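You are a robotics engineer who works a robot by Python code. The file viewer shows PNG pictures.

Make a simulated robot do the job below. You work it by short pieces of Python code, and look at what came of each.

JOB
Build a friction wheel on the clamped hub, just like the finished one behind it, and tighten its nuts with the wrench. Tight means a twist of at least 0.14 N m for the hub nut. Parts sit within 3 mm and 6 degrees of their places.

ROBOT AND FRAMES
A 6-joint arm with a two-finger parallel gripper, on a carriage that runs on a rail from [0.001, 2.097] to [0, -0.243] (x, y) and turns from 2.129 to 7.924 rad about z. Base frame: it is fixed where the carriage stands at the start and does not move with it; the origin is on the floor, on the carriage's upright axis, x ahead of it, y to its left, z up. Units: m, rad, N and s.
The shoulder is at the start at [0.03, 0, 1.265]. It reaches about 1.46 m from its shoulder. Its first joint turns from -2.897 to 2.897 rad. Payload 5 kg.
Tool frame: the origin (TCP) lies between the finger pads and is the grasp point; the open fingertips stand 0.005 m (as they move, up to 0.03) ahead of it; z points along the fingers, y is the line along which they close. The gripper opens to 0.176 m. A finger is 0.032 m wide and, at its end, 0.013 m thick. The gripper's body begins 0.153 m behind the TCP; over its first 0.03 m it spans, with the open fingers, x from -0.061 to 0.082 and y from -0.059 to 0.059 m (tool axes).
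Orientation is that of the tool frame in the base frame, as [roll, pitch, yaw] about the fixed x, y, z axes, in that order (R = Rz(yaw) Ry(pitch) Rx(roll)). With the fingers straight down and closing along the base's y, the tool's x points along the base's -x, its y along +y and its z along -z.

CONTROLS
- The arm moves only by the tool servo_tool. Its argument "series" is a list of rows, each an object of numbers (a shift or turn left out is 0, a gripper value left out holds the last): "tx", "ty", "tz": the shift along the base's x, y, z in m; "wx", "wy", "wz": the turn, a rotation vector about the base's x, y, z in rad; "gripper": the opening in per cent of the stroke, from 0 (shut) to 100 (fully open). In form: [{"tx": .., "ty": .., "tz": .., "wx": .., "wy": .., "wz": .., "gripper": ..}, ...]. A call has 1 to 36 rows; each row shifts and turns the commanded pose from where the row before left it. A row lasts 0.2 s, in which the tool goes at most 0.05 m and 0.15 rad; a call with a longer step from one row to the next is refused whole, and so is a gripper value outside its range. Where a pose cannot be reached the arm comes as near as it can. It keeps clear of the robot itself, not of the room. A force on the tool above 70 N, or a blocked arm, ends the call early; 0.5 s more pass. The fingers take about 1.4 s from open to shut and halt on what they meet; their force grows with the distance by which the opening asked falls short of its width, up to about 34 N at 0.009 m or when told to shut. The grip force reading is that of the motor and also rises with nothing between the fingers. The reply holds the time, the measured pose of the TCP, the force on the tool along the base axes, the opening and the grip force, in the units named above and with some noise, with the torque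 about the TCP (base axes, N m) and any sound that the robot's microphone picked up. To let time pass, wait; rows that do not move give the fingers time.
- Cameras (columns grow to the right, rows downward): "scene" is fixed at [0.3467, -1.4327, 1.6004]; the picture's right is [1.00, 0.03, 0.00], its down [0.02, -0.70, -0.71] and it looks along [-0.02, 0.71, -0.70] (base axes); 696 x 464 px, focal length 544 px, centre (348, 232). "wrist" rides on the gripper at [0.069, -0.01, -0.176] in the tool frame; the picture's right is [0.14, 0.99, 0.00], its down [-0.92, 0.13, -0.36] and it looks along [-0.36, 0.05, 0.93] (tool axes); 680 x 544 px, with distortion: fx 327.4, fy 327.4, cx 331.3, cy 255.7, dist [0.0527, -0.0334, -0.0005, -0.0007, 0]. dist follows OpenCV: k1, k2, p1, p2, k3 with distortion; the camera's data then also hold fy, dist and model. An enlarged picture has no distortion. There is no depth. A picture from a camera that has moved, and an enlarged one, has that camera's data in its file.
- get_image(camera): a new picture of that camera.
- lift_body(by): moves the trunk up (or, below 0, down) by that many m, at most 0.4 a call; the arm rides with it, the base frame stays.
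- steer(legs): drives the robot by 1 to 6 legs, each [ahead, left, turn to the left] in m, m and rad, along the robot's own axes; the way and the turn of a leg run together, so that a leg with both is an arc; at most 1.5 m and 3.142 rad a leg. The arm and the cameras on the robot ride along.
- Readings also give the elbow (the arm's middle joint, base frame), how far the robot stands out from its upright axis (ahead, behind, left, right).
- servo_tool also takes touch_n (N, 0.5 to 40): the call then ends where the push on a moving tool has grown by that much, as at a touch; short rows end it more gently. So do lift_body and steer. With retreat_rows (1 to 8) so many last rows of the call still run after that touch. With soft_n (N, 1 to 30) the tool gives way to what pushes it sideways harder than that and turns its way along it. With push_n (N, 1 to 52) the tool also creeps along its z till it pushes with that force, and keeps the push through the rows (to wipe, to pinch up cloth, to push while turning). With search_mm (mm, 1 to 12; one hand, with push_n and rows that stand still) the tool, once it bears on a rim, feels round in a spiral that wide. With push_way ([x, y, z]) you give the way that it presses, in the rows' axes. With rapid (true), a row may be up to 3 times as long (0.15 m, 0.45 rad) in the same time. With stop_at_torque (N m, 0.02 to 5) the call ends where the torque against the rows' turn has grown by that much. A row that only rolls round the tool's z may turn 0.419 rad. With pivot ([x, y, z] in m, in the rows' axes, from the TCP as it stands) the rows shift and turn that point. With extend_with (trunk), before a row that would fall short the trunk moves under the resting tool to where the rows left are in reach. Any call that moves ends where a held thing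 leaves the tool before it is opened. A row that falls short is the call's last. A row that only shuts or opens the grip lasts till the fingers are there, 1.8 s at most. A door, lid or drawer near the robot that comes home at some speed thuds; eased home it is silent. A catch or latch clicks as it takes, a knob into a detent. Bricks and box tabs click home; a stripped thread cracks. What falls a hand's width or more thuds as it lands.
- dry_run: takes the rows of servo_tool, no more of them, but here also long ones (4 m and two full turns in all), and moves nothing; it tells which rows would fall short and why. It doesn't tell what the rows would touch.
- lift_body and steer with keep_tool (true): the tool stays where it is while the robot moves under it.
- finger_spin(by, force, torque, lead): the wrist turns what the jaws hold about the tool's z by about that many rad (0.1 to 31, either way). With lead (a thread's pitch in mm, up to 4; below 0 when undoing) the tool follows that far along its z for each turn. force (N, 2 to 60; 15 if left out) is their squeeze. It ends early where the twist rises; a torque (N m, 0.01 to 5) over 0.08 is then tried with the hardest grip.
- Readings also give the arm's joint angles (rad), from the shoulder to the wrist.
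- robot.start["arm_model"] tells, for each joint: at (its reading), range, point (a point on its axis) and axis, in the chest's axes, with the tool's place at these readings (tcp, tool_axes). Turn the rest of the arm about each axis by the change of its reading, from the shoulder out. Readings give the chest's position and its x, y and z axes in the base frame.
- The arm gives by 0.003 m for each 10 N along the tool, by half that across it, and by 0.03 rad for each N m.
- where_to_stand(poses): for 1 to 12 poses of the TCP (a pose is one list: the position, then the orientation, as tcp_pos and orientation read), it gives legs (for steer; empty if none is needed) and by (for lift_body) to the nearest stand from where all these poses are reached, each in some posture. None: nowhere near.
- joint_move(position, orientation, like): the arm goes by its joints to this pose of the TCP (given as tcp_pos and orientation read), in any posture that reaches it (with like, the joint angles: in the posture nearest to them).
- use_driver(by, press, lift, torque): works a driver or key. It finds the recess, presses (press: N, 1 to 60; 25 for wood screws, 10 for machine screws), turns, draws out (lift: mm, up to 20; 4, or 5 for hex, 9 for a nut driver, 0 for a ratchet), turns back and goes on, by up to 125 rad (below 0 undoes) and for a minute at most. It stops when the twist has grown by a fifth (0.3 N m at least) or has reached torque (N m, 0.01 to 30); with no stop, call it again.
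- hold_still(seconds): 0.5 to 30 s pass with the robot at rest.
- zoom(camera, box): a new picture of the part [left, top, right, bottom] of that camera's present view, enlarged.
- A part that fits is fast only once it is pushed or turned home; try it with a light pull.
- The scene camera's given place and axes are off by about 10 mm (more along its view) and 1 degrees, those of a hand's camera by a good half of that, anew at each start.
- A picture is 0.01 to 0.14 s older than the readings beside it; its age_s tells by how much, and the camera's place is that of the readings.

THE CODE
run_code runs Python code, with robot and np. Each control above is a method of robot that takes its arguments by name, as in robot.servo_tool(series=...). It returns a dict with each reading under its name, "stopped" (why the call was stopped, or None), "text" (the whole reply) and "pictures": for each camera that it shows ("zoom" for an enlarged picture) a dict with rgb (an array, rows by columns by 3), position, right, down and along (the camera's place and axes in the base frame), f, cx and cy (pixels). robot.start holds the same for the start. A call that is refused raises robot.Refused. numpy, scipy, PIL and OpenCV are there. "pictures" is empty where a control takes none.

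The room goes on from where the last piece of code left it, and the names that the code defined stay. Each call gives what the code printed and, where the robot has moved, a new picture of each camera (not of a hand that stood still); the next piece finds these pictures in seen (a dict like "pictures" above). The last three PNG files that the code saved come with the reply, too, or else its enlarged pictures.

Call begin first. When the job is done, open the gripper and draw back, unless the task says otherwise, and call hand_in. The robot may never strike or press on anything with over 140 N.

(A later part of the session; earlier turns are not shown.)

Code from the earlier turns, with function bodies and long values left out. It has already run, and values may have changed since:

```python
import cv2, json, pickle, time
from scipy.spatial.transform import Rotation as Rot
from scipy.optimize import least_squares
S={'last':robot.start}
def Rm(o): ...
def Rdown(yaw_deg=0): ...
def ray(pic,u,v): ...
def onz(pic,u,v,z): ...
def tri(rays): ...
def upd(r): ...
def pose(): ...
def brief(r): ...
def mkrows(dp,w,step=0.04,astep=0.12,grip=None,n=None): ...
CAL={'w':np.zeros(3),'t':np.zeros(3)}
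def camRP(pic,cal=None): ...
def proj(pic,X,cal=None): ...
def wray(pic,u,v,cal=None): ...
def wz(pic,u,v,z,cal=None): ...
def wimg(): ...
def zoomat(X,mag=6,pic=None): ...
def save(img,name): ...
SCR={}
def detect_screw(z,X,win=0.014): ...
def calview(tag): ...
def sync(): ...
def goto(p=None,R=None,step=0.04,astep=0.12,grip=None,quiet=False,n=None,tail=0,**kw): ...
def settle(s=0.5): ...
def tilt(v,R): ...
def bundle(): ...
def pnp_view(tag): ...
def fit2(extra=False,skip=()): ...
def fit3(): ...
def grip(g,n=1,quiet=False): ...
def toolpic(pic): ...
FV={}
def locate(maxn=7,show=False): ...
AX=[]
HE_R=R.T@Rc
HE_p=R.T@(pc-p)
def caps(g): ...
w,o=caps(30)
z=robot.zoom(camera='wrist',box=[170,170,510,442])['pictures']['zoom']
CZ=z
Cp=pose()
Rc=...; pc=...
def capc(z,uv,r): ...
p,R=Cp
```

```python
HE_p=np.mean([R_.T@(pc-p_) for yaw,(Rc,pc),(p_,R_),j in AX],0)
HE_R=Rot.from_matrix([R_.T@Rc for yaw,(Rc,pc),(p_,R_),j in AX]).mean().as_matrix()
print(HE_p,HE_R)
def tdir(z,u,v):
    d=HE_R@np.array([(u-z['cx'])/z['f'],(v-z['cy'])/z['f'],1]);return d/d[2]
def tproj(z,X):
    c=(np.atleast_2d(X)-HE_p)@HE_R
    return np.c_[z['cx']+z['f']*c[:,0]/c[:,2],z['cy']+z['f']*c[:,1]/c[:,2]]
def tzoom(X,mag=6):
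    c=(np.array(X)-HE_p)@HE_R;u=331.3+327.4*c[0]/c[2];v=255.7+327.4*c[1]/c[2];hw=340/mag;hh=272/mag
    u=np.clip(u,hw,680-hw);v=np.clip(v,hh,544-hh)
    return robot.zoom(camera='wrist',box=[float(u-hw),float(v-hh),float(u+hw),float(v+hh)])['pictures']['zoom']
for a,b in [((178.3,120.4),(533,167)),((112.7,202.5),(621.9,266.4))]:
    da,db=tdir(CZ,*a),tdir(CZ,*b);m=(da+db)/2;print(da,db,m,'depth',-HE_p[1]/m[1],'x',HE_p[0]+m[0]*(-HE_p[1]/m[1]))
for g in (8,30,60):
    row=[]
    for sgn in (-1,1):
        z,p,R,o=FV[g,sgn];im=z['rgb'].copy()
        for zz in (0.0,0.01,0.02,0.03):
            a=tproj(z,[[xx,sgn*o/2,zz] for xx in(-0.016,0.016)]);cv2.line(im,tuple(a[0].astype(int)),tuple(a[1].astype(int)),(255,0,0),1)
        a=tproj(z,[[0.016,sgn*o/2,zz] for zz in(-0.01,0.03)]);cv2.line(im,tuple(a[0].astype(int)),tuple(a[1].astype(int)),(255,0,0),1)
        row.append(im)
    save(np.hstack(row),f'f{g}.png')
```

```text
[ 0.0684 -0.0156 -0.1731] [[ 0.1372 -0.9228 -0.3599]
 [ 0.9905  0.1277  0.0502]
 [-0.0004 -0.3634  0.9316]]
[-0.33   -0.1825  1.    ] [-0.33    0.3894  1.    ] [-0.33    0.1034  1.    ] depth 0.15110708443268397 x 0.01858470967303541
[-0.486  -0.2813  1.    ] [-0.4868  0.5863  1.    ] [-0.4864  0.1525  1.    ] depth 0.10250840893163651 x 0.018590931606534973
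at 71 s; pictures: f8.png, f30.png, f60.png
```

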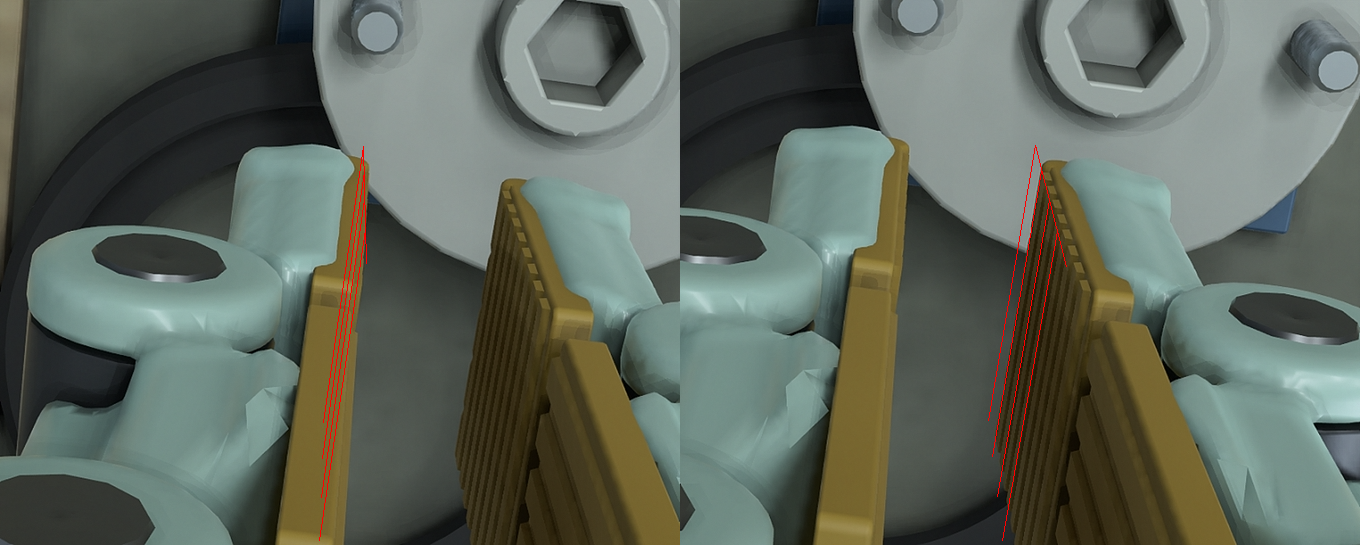

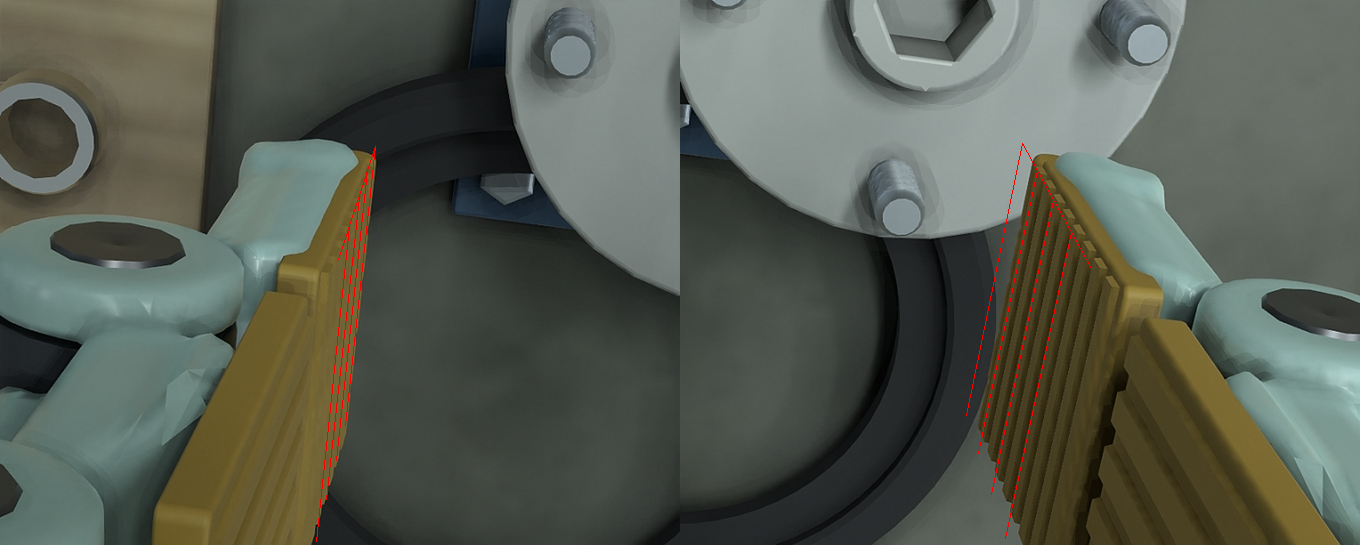

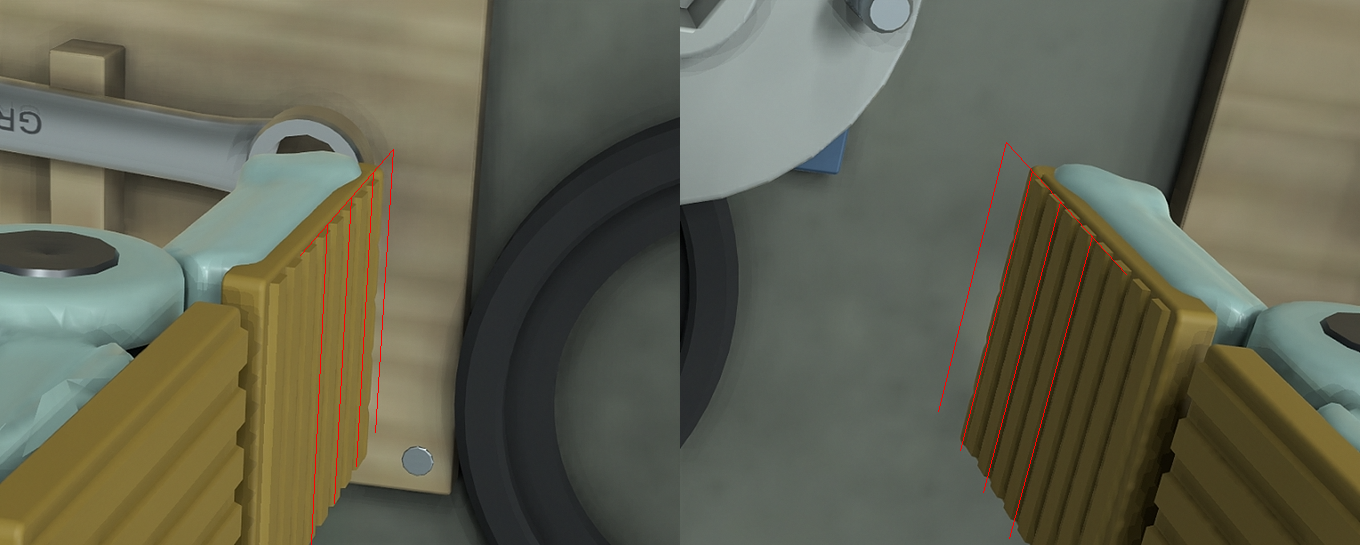

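```python
def tpose(w,cal):
    Rc,pc=camRP(w,cal);Rt=Rc@HE_R.T;return pc-Rt@HE_p,Rt
goto([0.46,-0.76,1.0],Rdown(-80),grip=100,quiet=True)
goto([0.30,-0.70,1.05],Rdown(0),quiet=True);settle(0.5)
def szoom(u,v,mag=6):
    hw=348/mag;hh=232/mag;u=np.clip(u,hw,696-hw);v=np.clip(v,hh,464-hh)
    return robot.zoom(camera='scene',box=[float(u-hw),float(v-hh),float(u+hw),float(v+hh)])['pictures']['zoom']
sp=robot.get_image(camera='scene')['pictures']['scene']
SP=dict(a1=(391,448),a2=(391.5,339.5),a3=(492.5,341),b1=(542,390),b2=(522.5,318),b3=(634,393),b4=(606,320),c1=(388,249),c2=(386.5,203),c3=(601,253),c4=(581,207))
def fitscene(obs):
    def res(x):
        cal={'w':x[:3],'t':x[3:]}
        return np.concatenate([(proj(z,SCR[n],cal)[0]-uv)/z['f']*543 for n,z,uv in obs])
    s=least_squares(res,np.zeros(6),loss='soft_l1',f_scale=0.2,x_scale=0.001);print(s.x,np.abs(s.fun).round(2));return {'w':s.x[:3],'t':s.x[3:]}
SCAL=fitscene([(n,sp,np.array(uv)) for n,uv in SP.items()])
oo=[];keep=dict(CAL)
for n in SP:
    u,v=proj(sp,SCR[n],SCAL)[0];z=szoom(u,v,6)
    CAL.update(SCAL);b=detect_screw(z,SCR[n],0.006);CAL.update(keep)
    if b is not None: oo.append((n,z,b[1]))
print([o[0] for o in oo]);SCAL=fitscene(oo)
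SV={}
for n,(u,v,m) in dict(hub=(436,283,7),ring=(478,308,7),model=(582,345,6),p1=(489,219,8),p2=(557,221,8),nutsA=(418,358,8),nutsB=(415,418,7),wrench=(466,388,4)).items():
    SV[n]=szoom(u,v,m)
save(SV['hub']['rgb'],'a.png');save(SV['ring']['rgb'],'b.png');save(SV['nutsB']['rgb'],'c.png')
```

```text
[ 0.0207 -0.0094  0.004   0.0168 -0.0073  0.0083] [0.08 0.02 2.38 0.27 0.71 1.11 0.13 0.07 1.67 0.16 0.1  0.1  0.09 0.03 0.49 0.01 0.2  0.12 0.32 0.6  0.08 0.27]
['a1', 'a2', 'a3', 'b1', 'b2', 'b3', 'b4', 'c1', 'c2', 'c3', 'c4']
[ 0.0165  0.0008 -0.0061  0.0053 -0.0067  0.0141] [0.01 0.02 0.   0.01 0.   0.04 0.01 0.01 0.02 0.01 0.01 0.01 0.01 0.02 0.01 0.01 0.   0.   0.01 0.01 0.02 0.01]
at 78 s; pictures: scene, wrist, a.png, b.png, c.png
```

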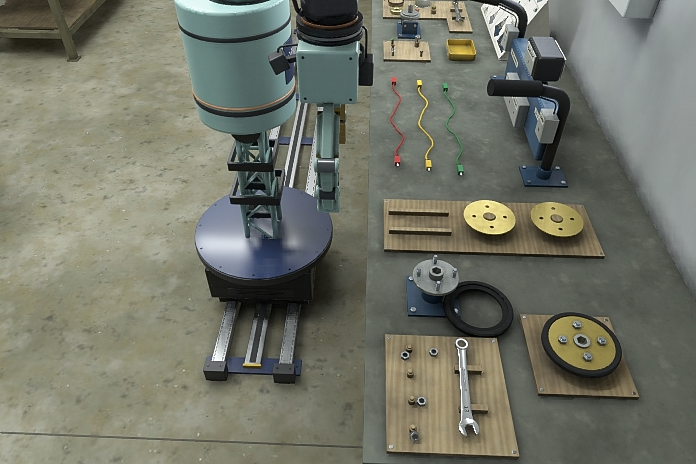

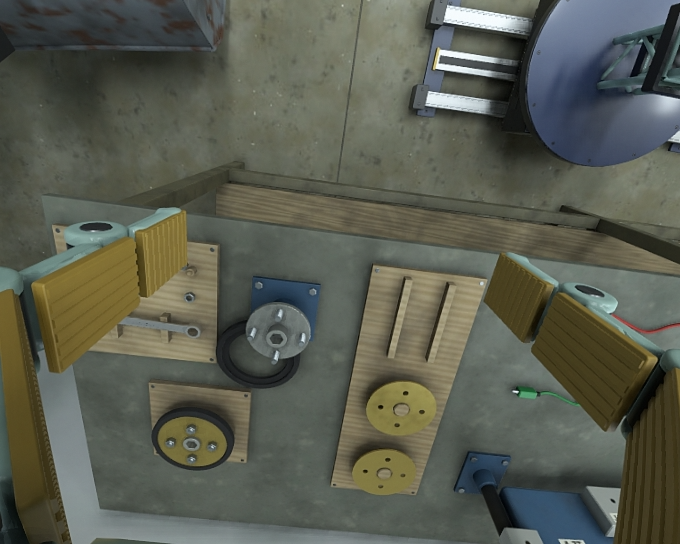

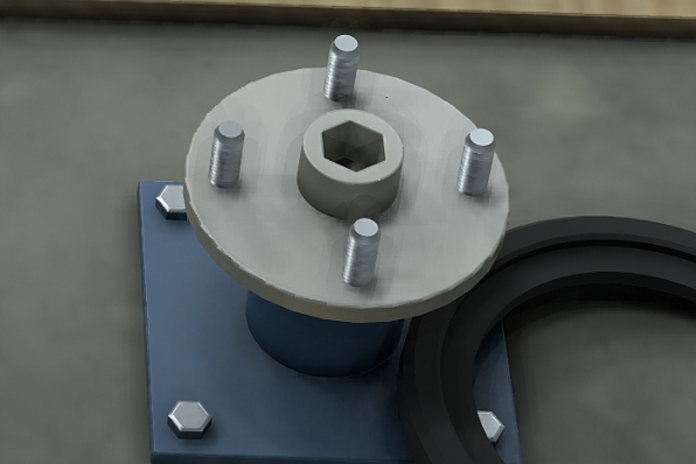

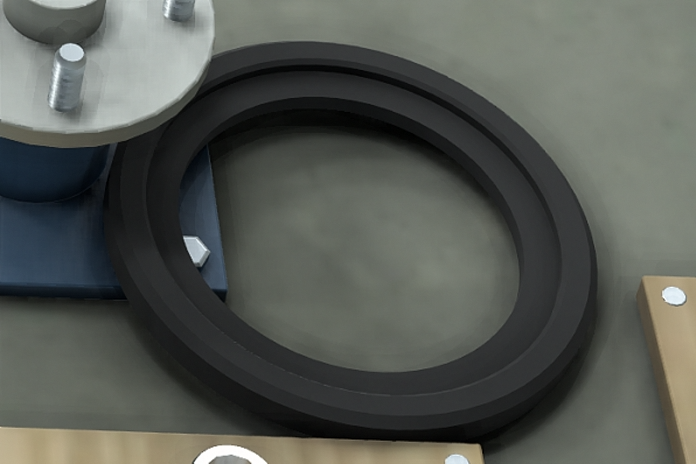

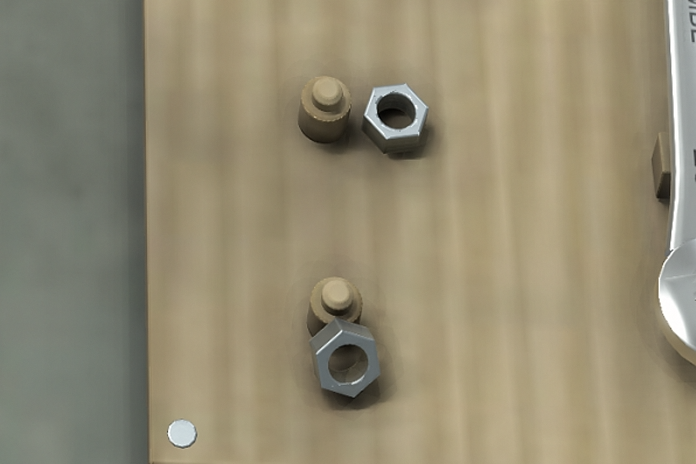

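```python
V={}
goto([0.52,-0.76,1.05],Rdown(0),quiet=True);goto([0.52,-0.76,0.96],Rdown(0));settle(1.0)
cal,w=locate();print(tpose(w,cal)[0],pose()[0])
V['hubA']=(zoomat([0.478,-0.745,0.885],4,w),cal)
V['ringA']=(zoomat([0.56,-0.79,0.815],3.6,w),cal)
goto([0.70,-0.87,0.96],Rdown(0));settle(1.0)
cal,w=locate();print(tpose(w,cal)[0],pose()[0])
V['modA']=(zoomat([0.723,-0.872,0.86],3,w),cal)
V['ringB']=(zoomat([0.56,-0.79,0.815],2.6,w),cal)
save(V['hubA'][0]['rgb'],'a.png');save(V['ringA'][0]['rgb'],'b.png');save(np.hstack([V['modA'][0]['rgb'][:464],SV['model']['rgb']]),'c.png')
```

```text
t 80.8 pos [ 0.5209 -0.758   0.9599] ori [-3.139  0.003  3.135] F [ 0.   0.6 -0.1] T [-0.07 -0.03 -0.01] open 0.1755 gf 0.0 stopped None
locate ['b2', 'a3', 'b4', 'b1', 'c3', 'a2', 'b3'] d [-0.5789 -0.1942 -0.596  -0.5488  0.9143  0.5141] rms 0.18556038284128681
[ 0.5211 -0.7583  0.9599] [ 0.5214 -0.7581  0.9597]
t 84.1 pos [ 0.7008 -0.8692  0.9605] ori [-3.137  0.004  3.135] F [-1.2 -0.2  0.8] T [ 0.01 -0.01  0.02] open 0.1755 gf 0.1 stopped None
locate ['b4', 'b3', 'b2', 'b1', 'a3', 'c3'] d [-0.0139 -0.3473 -1.1839  0.3431  0.0225 -0.3723] rms 0.16330814038334115
[ 0.7001 -0.8684  0.961 ] [ 0.7009 -0.8693  0.9603]
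at 85 s; pictures: scene, wrist, a.png, b.png, c.png
```

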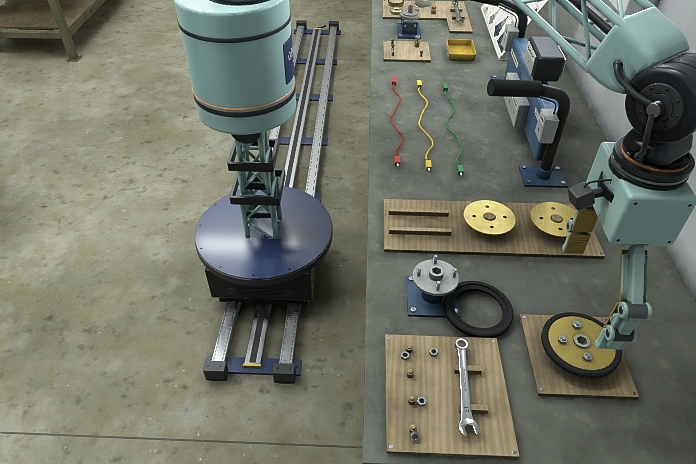

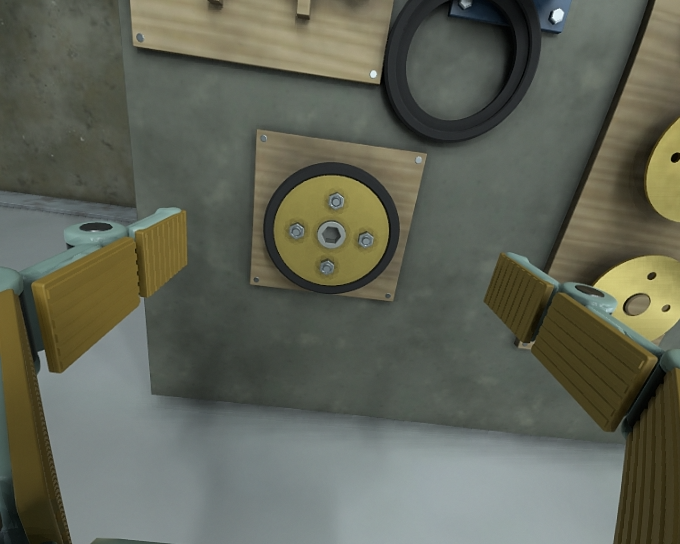

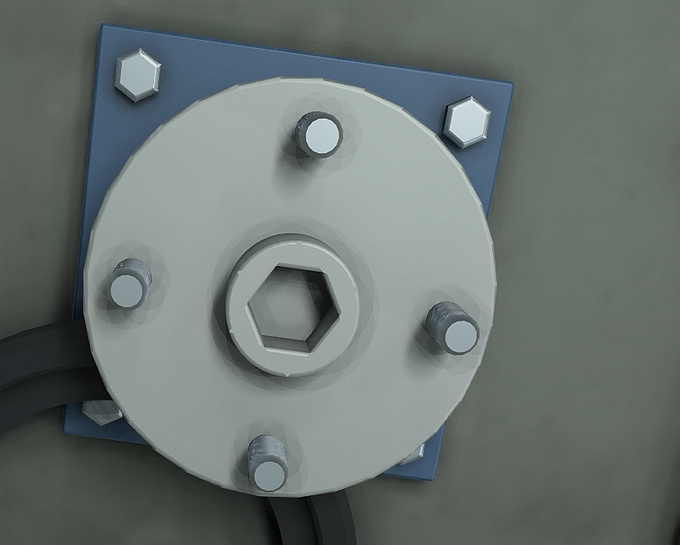

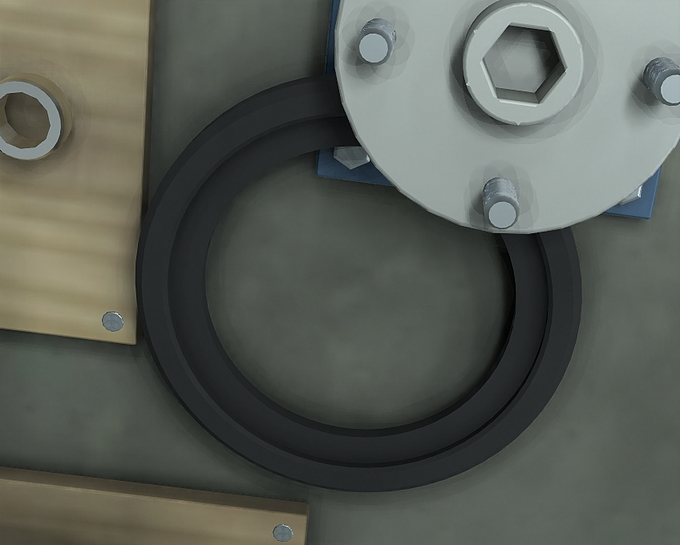

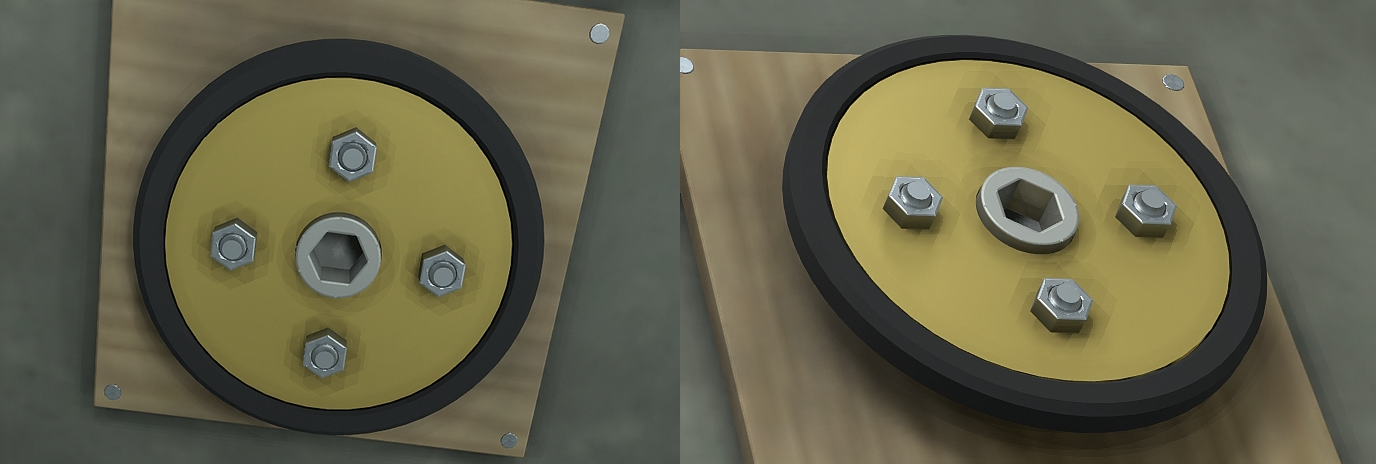

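```python
def locate(maxn=7,quiet=False):
    w=wimg();R,p=camRP(w);c=[]
    for n,X in SCR.items():
        u,v=proj(w,X)[0];q=(X-p)@R
        if 15<u<665 and 15<v<529 and q[2]>0.05 and np.hypot(q[0],q[1])/q[2]<1.25: c.append((np.hypot(q[0],q[1])/q[2],n))
    oo=[]
    for _,n in sorted(c):
        z=zoomat(SCR[n],5,w);b=detect_screw(z,SCR[n],0.005)
        if b is not None: oo.append((n,z,b[1]))
        if len(oo)>=maxn: break
    while True:
        def res(x):
            cal={'w':CAL['w']+x[:3],'t':CAL['t']+x[3:]};out=[]
            for n,z,uv in oo:
                R,p=camRP(z,cal);d=(SCR[n]-p)@R[:,2];out+=list((proj(z,SCR[n],cal)[0]-uv)/z['f']*d/0.00003)
            return np.array(out+list(x[:3]/0.002)+list(x[3:]/0.001))
        s=least_squares(res,np.zeros(6),x_scale=0.001,loss='soft_l1',f_scale=2)
        e=np.linalg.norm(s.fun[:-6].reshape(-1,2),axis=1)*0.03
        if len(oo)>3 and e.max()>0.1: oo.pop(int(e.argmax()))
        else: break
    cal={'w':CAL['w']+s.x[:3],'t':CAL['t']+s.x[3:]}
    S['tp'],S['tR']=tpose(w,cal);S['cal']=cal
    if not quiet: print('locate',[o[0] for o in oo],'max',e.max().round(3) if len(e) else None,'true',S['tp'],'true-read',(S['tp']-pose()[0])*1000,'true-cmd',(S['tp']-S['cp'])*1000,'rot-cmd',Rot.from_matrix(S['tR']@S['cR'].T).as_rotvec()*1000)
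    return cal,w
def tri2(*a):
    X,e=tri([wray(v[0],*uv,v[1]) for v,uv in a]);return X,np.round(np.array(e)*1000,2)
sh=(SV['hub'],SCAL);sm=(SV['model'],SCAL);sr=(SV['ring'],SCAL)
STUD={}
for n,a,b in [('-x',(322,135.5),(229.5,130)),('+x',(269,476),(481.5,137)),('-y',(126.5,291.5),(365.5,227.5)),('+y',(461,336.5),(346,43.5))]:
    STUD[n],e=tri2((V['hubA'],a),(sh,b));print(n,STUD[n],e)
print('centre',np.mean(list(STUD.values()),0))
print('boss hex',tri2((V['hubA'],(293.5,309)),(sh,(353.5,144.5))))
for n,a,b in [('-x',(352.5,158.5),(234,188)),('+x',(324.5,358),(473,200)),('-y',(231.5,247),(389,293)),('+y',(443.5,273.5),(324,100)),('boss',(338,258),(350,205))]:
    print('model',n,*tri2((V['modA'],a),(sm,b)))
def circ(c,r,n=(0,0,1),N=120):
    n=np.array(n,float);n/=np.linalg.norm(n);a=np.cross(n,[0,1,0]);a/=np.linalg.norm(a);b=np.cross(n,a);t=np.linspace(0,2*np.pi,N)
    return np.array(c)+r*(np.outer(np.cos(t),a)+np.outer(np.sin(t),b))
def fitcirc(obs,c0,r0,tilt=False):
    def res(x):
        n=np.array([x[4],x[5],1.]) if tilt else np.array([0,0,1.]);n=n/np.linalg.norm(n);out=[]
        for v,pts in obs:
            for uv in pts:
                p,d=wray(v[0],*uv,v[1]);X=p+d*((x[:3]-p)@n)/(d@n);out.append((np.linalg.norm(X-x[:3])-x[3])*1000)
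        return np.array(out+list(x[4:]*0.01))
    s=least_squares(res,np.r_[c0,r0,0,0],x_scale=0.001);print('c',s.x[:3],'D',round(s.x[3]*2,4),'n',s.x[4:],'rms',np.sqrt((s.fun[:-2]**2).mean()).round(2));return s.x
print('flange');fitcirc([(V['hubA'],[(84,290),(290,77),(496,280),(290,497),(150,132),(440,143),(440,428),(140,428)]),(sh,[(186,180),(330,67),(509,205),(370,305),(250,81),(450,105),(270,281)])],[0.478,-0.745,0.86],0.04)
print('boss');fitcirc([(V['hubA'],[(229,310),(294,243),(359,310),(292,376)]),(sh,[(303,145),(353,109),(404,148),(355,184)])],[0.478,-0.745,0.87],0.012)
print('model plate');fitcirc([(V['modA'],[(165,243),(338,78),(512,243),(338,410)]),(sm,[(147,165),(270,60),(551,270),(410,381)])],[0.723,-0.872,0.85],0.05)
print('ring inner web');fitcirc([(V['ringA'],[(205,285),(360,429),(515,280),(260,178),(250,385),(470,385)]),(sr,[(180,200),(310,97),(521,255),(390,372),(440,135),(250,320)])],[0.55,-0.79,0.815],0.04,True)
print('ring recess edge');fitcirc([(V['ringA'],[(168,285),(360,467),(553,285),(300,124),(220,408),(500,408)]),(sr,[(147,190),(310,59),(562,250),(400,397),(470,110),(230,335)])],[0.55,-0.79,0.815],0.05,True)
```

```text
-x [ 0.4567 -0.7523  0.8812] [0.02 0.02]
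+x [ 0.5205 -0.7525  0.8817] [0.07 0.07]
-y [ 0.4886 -0.7842  0.8815] [0.04 0.04]
+y [ 0.4887 -0.7204  0.8813] [0.05 0.05]
centre [ 0.4886 -0.7523  0.8814]
boss hex (array([ 0.4885, -0.7524,  0.8773]), array([0.15, 0.15]))
model -x [ 0.6901 -0.8722  0.8534] [0.59 0.59]
model +x [ 0.7546 -0.8725  0.8522] [0.33 0.33]
model -y [ 0.7223 -0.9045  0.8531] [0.47 0.47]
model +y [ 0.7219 -0.8408  0.8535] [0.43 0.43]
model boss [ 0.7227 -0.8724  0.8479] [0.02 0.02]
flange
c [ 0.4884 -0.7524  0.8631] D 0.0826 n [0. 0.] rms 0.36
boss
c [ 0.4888 -0.7521  0.8764] D 0.0255 n [0. 0.] rms 0.22
model plate
c [ 0.7229 -0.8723  0.8438] D 0.1067 n [0. 0.] rms 0.1
ring inner web
c [ 0.5682 -0.7841  0.8159] D 0.0878 n [ 0.0877 -0.0313] rms 0.87
ring recess edge
c [ 0.5689 -0.784   0.8192] D 0.1078 n [ 0.0764 -0.0325] rms 0.76
at 85 s; pictures: none, as the robot has not moved
```

```python
HUB=np.array([0.4886,-0.7523,0.8625])
goto([0.62,-0.66,1.0],Rdown(0));settle(1.0)
cal,w=locate()
V['p1A']=(zoomat([0.62,-0.557,0.84],4,w),cal);V['p2A']=(zoomat([0.76,-0.557,0.84],4,w),cal)
V['ovA']=(w,cal)
save(np.hstack([V['p1A'][0]['rgb'][:464],SV['p1']['rgb']]),'a.png');save(np.hstack([V['p2A'][0]['rgb'][:464],SV['p2']['rgb']]),'b.png')
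```

```text
t 87.5 pos [ 0.6221 -0.6608  0.9995] ori [-3.137  0.004  3.135] F [-0.3  0.1 -0.2] T [-0.01 -0.04 -0.01] open 0.1755 gf 0.1 stopped None
locate ['c3', 'b2', 'b4', 'c4', 'a3', 'b1'] max 0.025 true [ 0.6207 -0.6605  1.    ] true-read [-1.4304  0.2787  0.5756] true-cmd [ 0.6696 -0.5213 -0.0244] rot-cmd [-6.288  -4.0891 -6.9702]
at 89 s; pictures: scene, wrist, a.png, b.png
```

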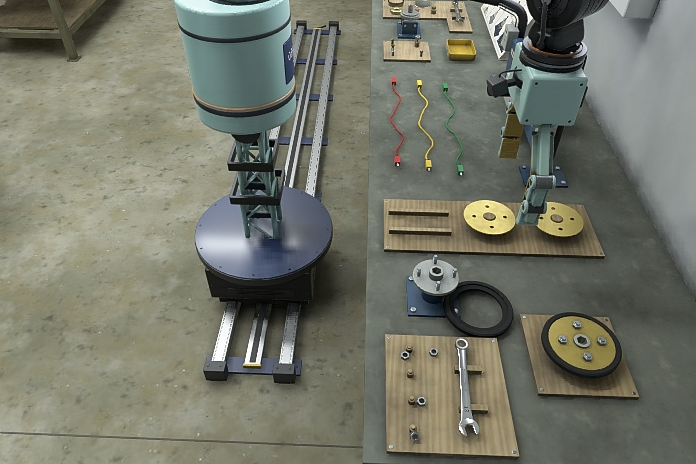

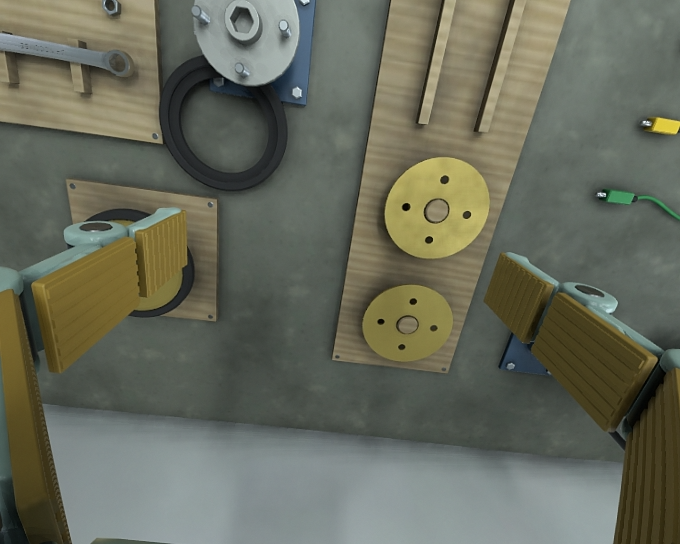

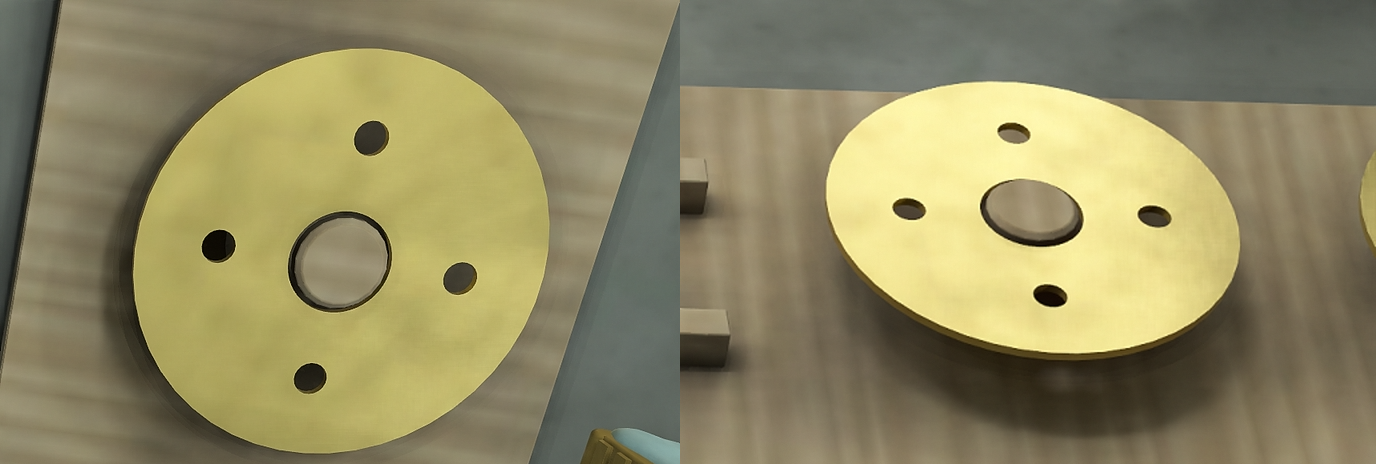

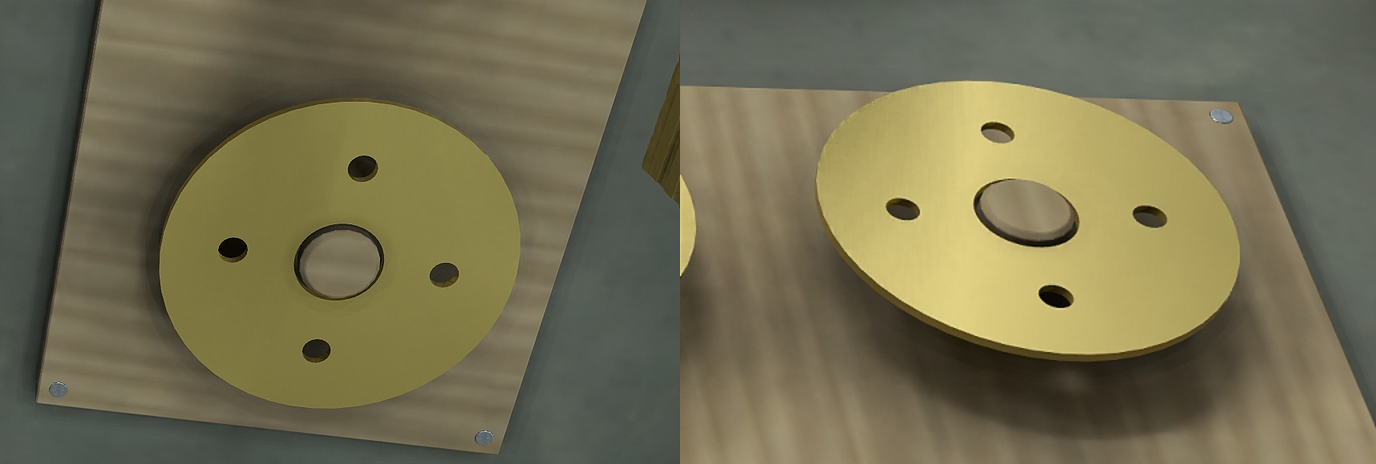

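```python
s1=(SV['p1'],SCAL);s2=(SV['p2'],SCAL)
PL={}
for k,va,vs,pts in [('p1',V['p1A'],s1,[((371.5,138),(229,209)),((310,378.5),(474.5,216.5)),((218.5,246),(370.5,296)),((460,278.5),(334,133))]),('p2',V['p2A'],s2,[((363,168.5),(223.5,209)),((316.5,351),(470,216.5)),((233,249.5),(376.5,296.5)),((444.5,275),(317.5,132.5))])]:
    H=[]
    for a,b in pts:
        X,e=tri2((va,a),(vs,b));H.append(X);print(k,X,e)
    PL[k]=np.array(H);print(PL[k].mean(0))
fitcirc([(V['p1A'],[(134,275),(365,48.5),(549,230),(320,453.5)]),(s1,[(146,188),(315,82),(560,240),(385,353)])],[0.62,-0.557,0.84],0.05)
fitcirc([(V['p1A'],[(289,265),(345,212),(391.5,258),(335,312)]),(s1,[(300,208),(345,179),(403.5,216),(360,246)])],[0.62,-0.557,0.84],0.013)
fitcirc([(V['p2A'],[(160.5,268),(360,101.5),(520.5,240),(325,408.5)]),(s2,[(137,180),(290,81),(560,250),(400,355)])],[0.76,-0.557,0.84],0.05)
print('hole dia',np.linalg.norm(wz(V['p1A'][0],202,246,PL['p1'][0,2],V['p1A'][1])-wz(V['p1A'][0],235.5,246,PL['p1'][0,2],V['p1A'][1])))
print('rig base corners',wz(sp,525,186,0.805,SCAL),wz(sp,568,187,0.805,SCAL),wz(sp,520,166,0.805,SCAL))
for z in (0.95,1.0,1.05): print(z,wz(sp,563,100,z,SCAL),wz(sp,490,87,z,SCAL))
print('post foot',wz(sp,544,176,0.81,SCAL))
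```

```text
p1 [ 0.5866 -0.5581  0.8383] [0.04 0.04]
p1 [ 0.6505 -0.5582  0.8383] [0.03 0.03]
p1 [ 0.6186 -0.59    0.8382] [0.09 0.09]
p1 [ 0.6186 -0.5263  0.8384] [0.04 0.04]
[ 0.6186 -0.5581  0.8383]
p2 [ 0.7264 -0.5582  0.8382] [0.14 0.14]
p2 [ 0.7902 -0.5582  0.8382] [0.03 0.03]
p2 [ 0.7582 -0.5901  0.8381] [0.13 0.13]
p2 [ 0.7583 -0.5263  0.8382] [0.02 0.02]
[ 0.7583 -0.5582  0.8382]
c [ 0.6187 -0.558   0.8381] D 0.1063 n [0. 0.] rms 0.07
c [ 0.6186 -0.558   0.8384] D 0.0264 n [0. 0.] rms 0.09
c [ 0.7586 -0.5579  0.8377] D 0.1065 n [0. 0.] rms 0.09
hole dia 0.008604524108885911
rig base corners [ 0.7294 -0.409   0.805 ] [ 0.8288 -0.4083  0.805 ] [ 0.7326 -0.331   0.805 ]
0.95 [ 0.8125 -0.2664  0.95  ] [ 0.6513 -0.2125  0.95  ]
1.0 [ 0.7768 -0.3556  1.    ] [ 0.6281 -0.3059  1.    ]
1.05 [ 0.7411 -0.4448  1.05  ] [ 0.6049 -0.3993  1.05  ]
post foot [ 0.7795 -0.3752  0.81  ]
at 89 s; pictures: none, as the robot has not moved
```

```python
S['cR']=Rot.from_rotvec([-0.005,-0.004,-0.0065]).as_matrix()@S['cR']
def pct(o): return float(np.clip(o/0.1759*100,0,100))
def nudge(dp=(0,0,0),w=(0,0,0),**kw):
    return goto(S['cp']+np.array(dp,float),Rot.from_rotvec(w).as_matrix()@S['cR'],**kw)
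def align(p,R,tol=0.0004,its=3,rt=0.006,dotip=0.022):
    for i in range(its+1):
        settle(0.8);cal,w=locate()
        dw=Rot.from_matrix(R@S['tR'].T).as_rotvec()
        e=(np.array(p)+R@[0,0,dotip])-(S['tp']+S['tR']@[0,0,dotip])
        if (np.abs(e).max()<tol and np.linalg.norm(dw)<rt) or i==its: break
        if np.linalg.norm(dw)<rt: nudge(e,quiet=True)
        else: nudge(np.array(p)-S['tp'],dw,quiet=True)
    print('left tip err mm',e*1000,'rot mrad',dw*1000)
    return cal,w
P1=PL['p1'].mean(0);P2=PL['p2'].mean(0)
goto([P1[0],P1[1],0.95],Rdown(0),grip=pct(0.125),quiet=True)
goto([P1[0],P1[1],0.885],Rdown(0),step=0.025)
cal,w=align([P1[0],P1[1],0.885],Rdown(0))
save(w['rgb'],'a.png')
```

```text
t 90.8 pos [ 0.6196 -0.5587  0.8841] ori [ 3.141 -0.006 -3.141] F [ 0.3  0.1 -0.1] T [-0.04  0.01 -0.02] open 0.1249 gf 0.0 stopped None
locate ['c4', 'c3', 'b2'] max 0.014 true [ 0.6199 -0.5585  0.8848] true-read [ 0.346  -0.0656  0.7128] true-cmd [ 1.3611 -0.3229 -0.1872] rot-cmd [-2.7346  4.0946  1.5585]
locate ['c4', 'c3', 'b2'] max 0.008 true [ 0.6189 -0.5585  0.8848] true-read [ 0.3796 -0.7079  1.7675] true-cmd [ 1.5656 -0.7484 -0.4194] rot-cmd [-2.7666  3.7871  1.5983]
locate ['c4', 'c3', 'b2'] max 0.006 true [ 0.6179 -0.5575  0.8857] true-read [ 0.4747 -0.2752  1.628 ] true-cmd [ 0.7721 -0.1418  0.3088] rot-cmd [-2.9828  4.002   1.4331]
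locate ['c4', 'c3', 'b2'] max 0.012 true [ 0.6189 -0.5584  0.8847] true-read [0.0208 0.325  1.3382] true-cmd [ 1.0199 -0.4398  0.0473] rot-cmd [-3.1174  4.1143  1.2578]
left tip err mm [-0.2454  0.301   0.2615] rot mrad [ 3.1174 -4.1143 -1.2578]
at 96 s; pictures: scene, wrist, a.png
```

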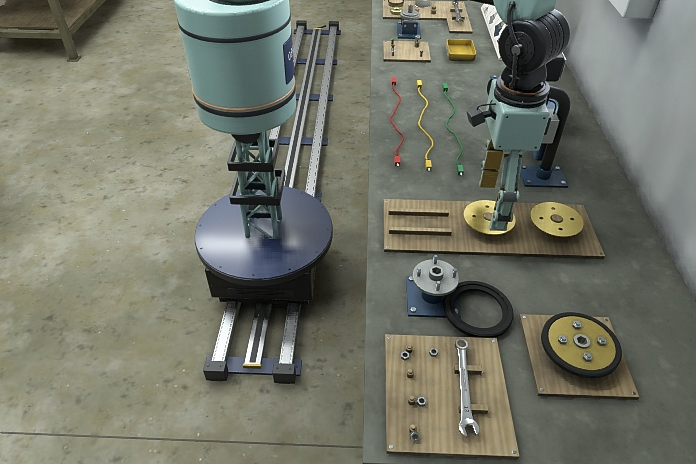

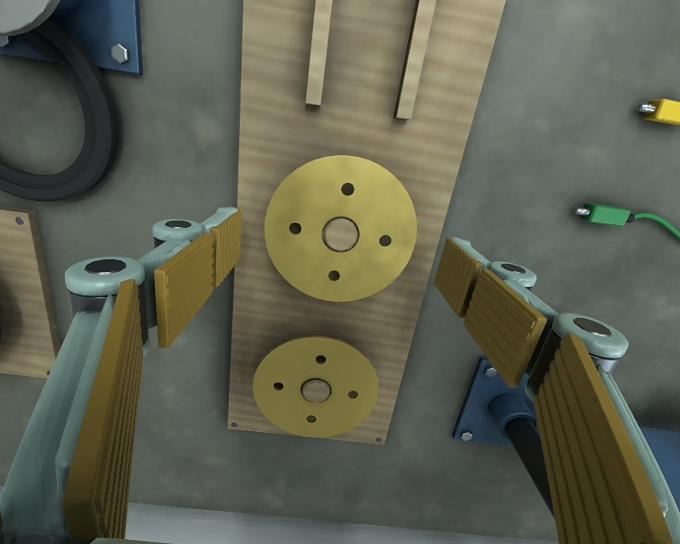

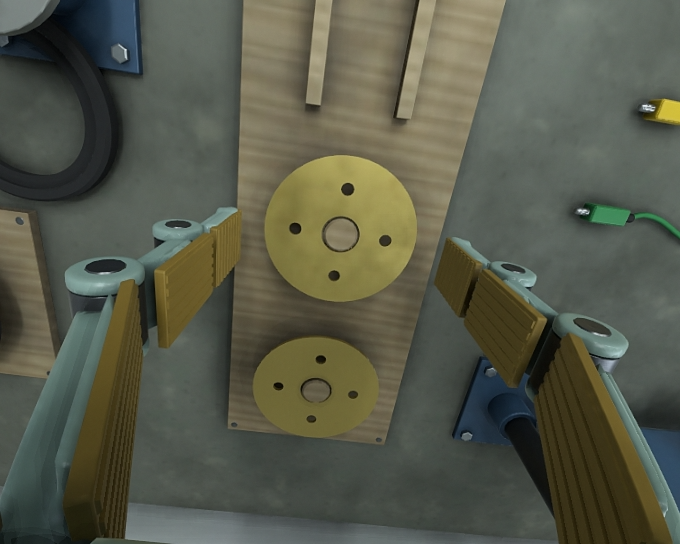

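```python
r=nudge([0,0,0.851-S['tp'][2]],step=0.01,touch_n=6)
settle(0.5);cal,w=locate()
r=grip(pct(0.109),2);r=grip(pct(0.095),4);r=settle(0.5);brief(r)
cal,w=locate()
z=zoomat(P1,2,w);save(z['rgb'],'a.png');save(szoom(489,205,4)['rgb'],'b.png')
```

```text
t 97.2 pos [ 0.6185 -0.5577  0.85  ] ori [-3.138 -0.005 -3.141] F [ 0.3 -0.7  0. ] T [ 0.02  0.05 -0.04] open 0.1249 gf 0.0 stopped None
locate ['c4', 'c3', 'b4'] max 0.011 true [ 0.6183 -0.5575  0.8516] true-read [-0.1055  0.1036  1.0954] true-cmd [0.3936 0.4388 0.6426] rot-cmd [-3.6439  2.6618  0.9902]
t 98.7 pos [ 0.6184 -0.5576  0.8505] ori [-3.138 -0.005 -3.141] F [ 0.8 -0.9 -0.2] T [0.03 0.   0.  ] open 0.1088 gf 0.1 stopped None
t 100.3 pos [ 0.6184 -0.5575  0.8505] ori [-3.136 -0.003 -3.141] F [ 0.8 -0.3  0.2] T [ 0.   -0.03  0.  ] open 0.1052 gf 33.6 stopped None
t 100.8 pos [ 0.6184 -0.5575  0.8505] ori [-3.136 -0.003 -3.141] F [ 1.2  1.  -0.4] T [ 0.03 -0.04 -0.03] open 0.1052 gf 33.6 stopped None
locate ['c4', 'c3', 'b4'] max 0.009 true [ 0.6183 -0.5575  0.8516] true-read [-0.0774  0.0085  1.0784] true-cmd [0.4217 0.4437 0.6257] rot-cmd [-3.6836  1.4928  1.2901]
at 101 s; pictures: scene, wrist, a.png, b.png
```

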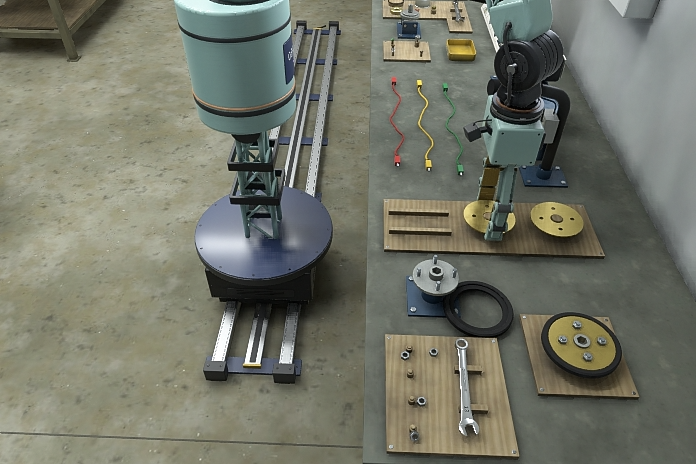

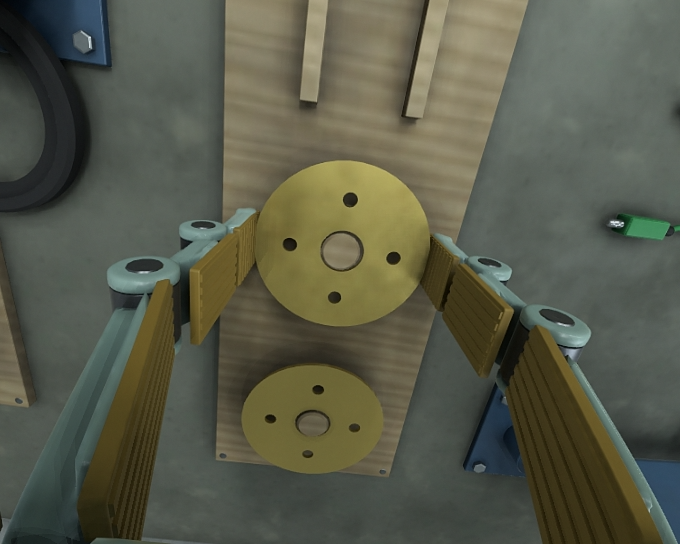

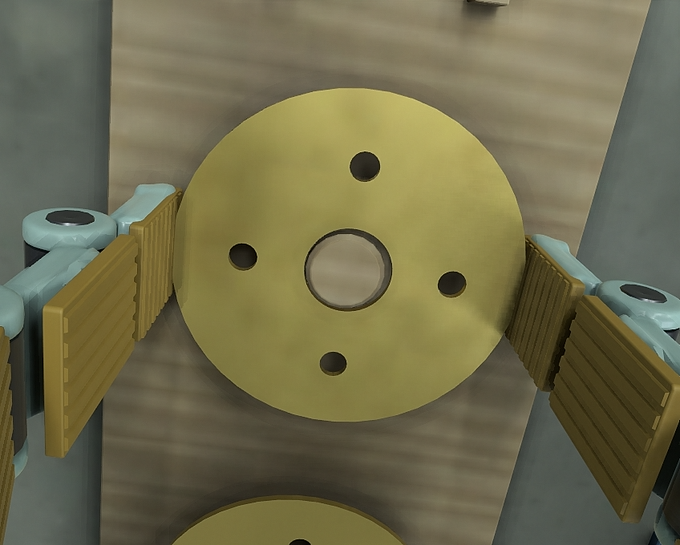

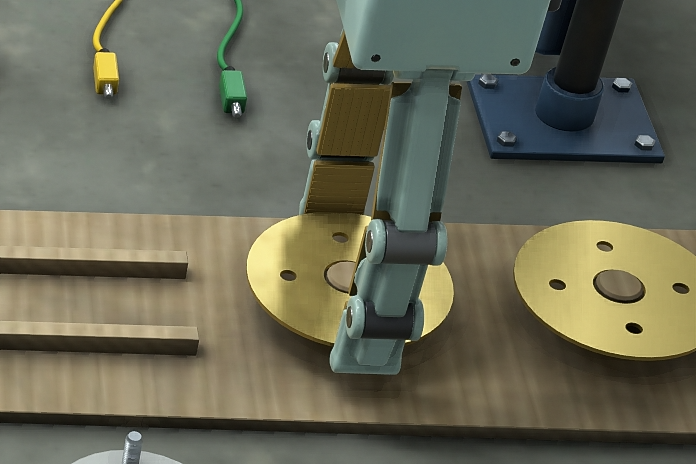

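```python
from scipy.ndimage import map_coordinates
def edgefit(views,model,T0,free=(0,1,2,3,4,5),wins=(8,4,2.5),show=None,sign=None,prior=None,minstr=2.5):
    """views: list of (rgb, projfun); model: list of (pts Nx3, outward normal Nx3); T0=(R,p)"""
    R,p=T0[0].copy(),np.array(T0[1],float)
    P=np.vstack([m[0] for m in model]);Nn=np.vstack([m[1] for m in model])
    ims=[cv2.GaussianBlur(v[0].astype(np.float32),(0,0),0.7) for v in views]
    for win in wins:
        data=[]
        for im,v in zip(ims,views):
            pf=v[1];X=P@R.T+p;a=pf(X);Tg=np.cross([0,0,1.],Nn);b=pf(X+1e-4*Tg@R.T);c=pf(X+1e-4*Nn@R.T)
            t=b-a;t/=np.linalg.norm(t,axis=1)[:,None];n=np.c_[t[:,1],-t[:,0]];n*=np.sign(((c-a)*n).sum(1))[:,None]
            s=np.arange(-win,win+.01,0.25);Q=a[:,None,:]+s[None,:,None]*n[:,None,:]-0.5
            val=np.stack([map_coordinates(im[...,k],[Q[...,1],Q[...,0]],order=1,mode='nearest') for k in range(3)],-1)
            g=np.linalg.norm(np.gradient(val,axis=1),axis=2)*4;g=g*np.exp(-0.5*(s/(win*0.9))**2)
            j=g.argmax(1);ok=(g.max(1)>minstr)&(j>0)&(j<len(s)-1)&(a[:,0]>3)&(a[:,1]>3)&(a[:,0]<im.shape[1]-3)&(a[:,1]<im.shape[0]-3)
            if len(v)>2: ok&=v[2](X,a)
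            data.append((pf,ok,(a+s[j][:,None]*n)[ok],n[ok]))
        def res(x):
            y=np.zeros(6);y[list(free)]=x;R2=Rot.from_rotvec(y[3:]).as_matrix()@R;p2=p+y[:3]
            o=[((pf(P[ok]@R2.T+p2)-q)*n).sum(1) for pf,ok,q,n in data]
            if prior is not None: o.append(np.r_[p2-T0[1],Rot.from_matrix(R2@T0[0].T).as_rotvec()]/np.array(prior))
            return np.concatenate(o)
        s_=least_squares(res,np.zeros(len(free)),loss='cauchy',f_scale=max(0.5,win/5),x_scale=0.001)
        y=np.zeros(6);y[list(free)]=s_.x;R=Rot.from_rotvec(y[3:]).as_matrix()@R;p=p+y[:3]
    print('edgefit p',p,'rotvec deg',np.degrees(Rot.from_matrix(R@T0[0].T).as_rotvec()),'med px',np.median(np.abs(s_.fun)).round(2),'n',len(s_.fun))
    if show:
        outs=[]
        for v in views:
            im=v[0].copy()
            for u,vv in v[1](P@R.T+p):
                if 0<=u<im.shape[1] and 0<=vv<im.shape[0]: im[int(vv),int(u)]=(255,0,0)
            outs.append(im)
        H=max(o.shape[0] for o in outs);save(np.hstack([np.pad(o,((0,H-o.shape[0]),(0,0),(0,0))) for o in outs]),show)
    return R,p
def mcirc(c,r,N=60):
    t=np.linspace(0,2*np.pi,N,endpoint=False);n=np.c_[np.cos(t),np.sin(t),0*t];return np.array(c)+r*n,n
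PLATE=[mcirc([0,0,0],0.0531,120),mcirc([0,0,0],0.0132,60)]+[mcirc([0.032*np.cos(a),0.032*np.sin(a),0],0.0043,24) for a in np.arange(4)*np.pi/2]
def tview(z): return (z['rgb'],lambda X,z=z:tproj(z,X))
def wview(z,cal): return (z['rgb'],lambda X,z=z,cal=cal:proj(z,X,cal))
T0=(S['tR'].T@np.eye(3),S['tR'].T@(P1-S['tp']))
r=nudge([0,0,0.015],step=0.005);r=nudge([0,0,0.06],step=0.02);r=settle(0.6);brief(r)
z=tzoom(T0[1],3.2)
print(T0[1])
PH=edgefit([tview(z)],PLATE,T0,show='a.png')
```

```text
t 102.1 pos [ 0.6187 -0.5574  0.8672] ori [-3.138 -0.005 -3.141] F [ 1.1  0.5 -0.5] T [0.01 0.05 0.02] open 0.1052 gf 33.1 stopped None
t 103.1 pos [ 0.6204 -0.5579  0.9253] ori [-3.139 -0.007 -3.14 ] F [ 0.2 -0.3 -1.7] T [0.04 0.05 0.03] open 0.1052 gf 33.5 stopped None
t 103.7 pos [ 0.6204 -0.5579  0.9255] ori [-3.14  -0.005 -3.14 ] F [ 0.3  0.2 -1.4] T [-0.02  0.03 -0.01] open 0.1052 gf 33.0 stopped None
[-0.0003 -0.0006  0.0133]
edgefit p [-0.      0.0005  0.0135] rotvec deg [-0.0015 -0.1074  0.0028] med px 0.26 n 262
at 104 s; pictures: scene, wrist, a.png
```

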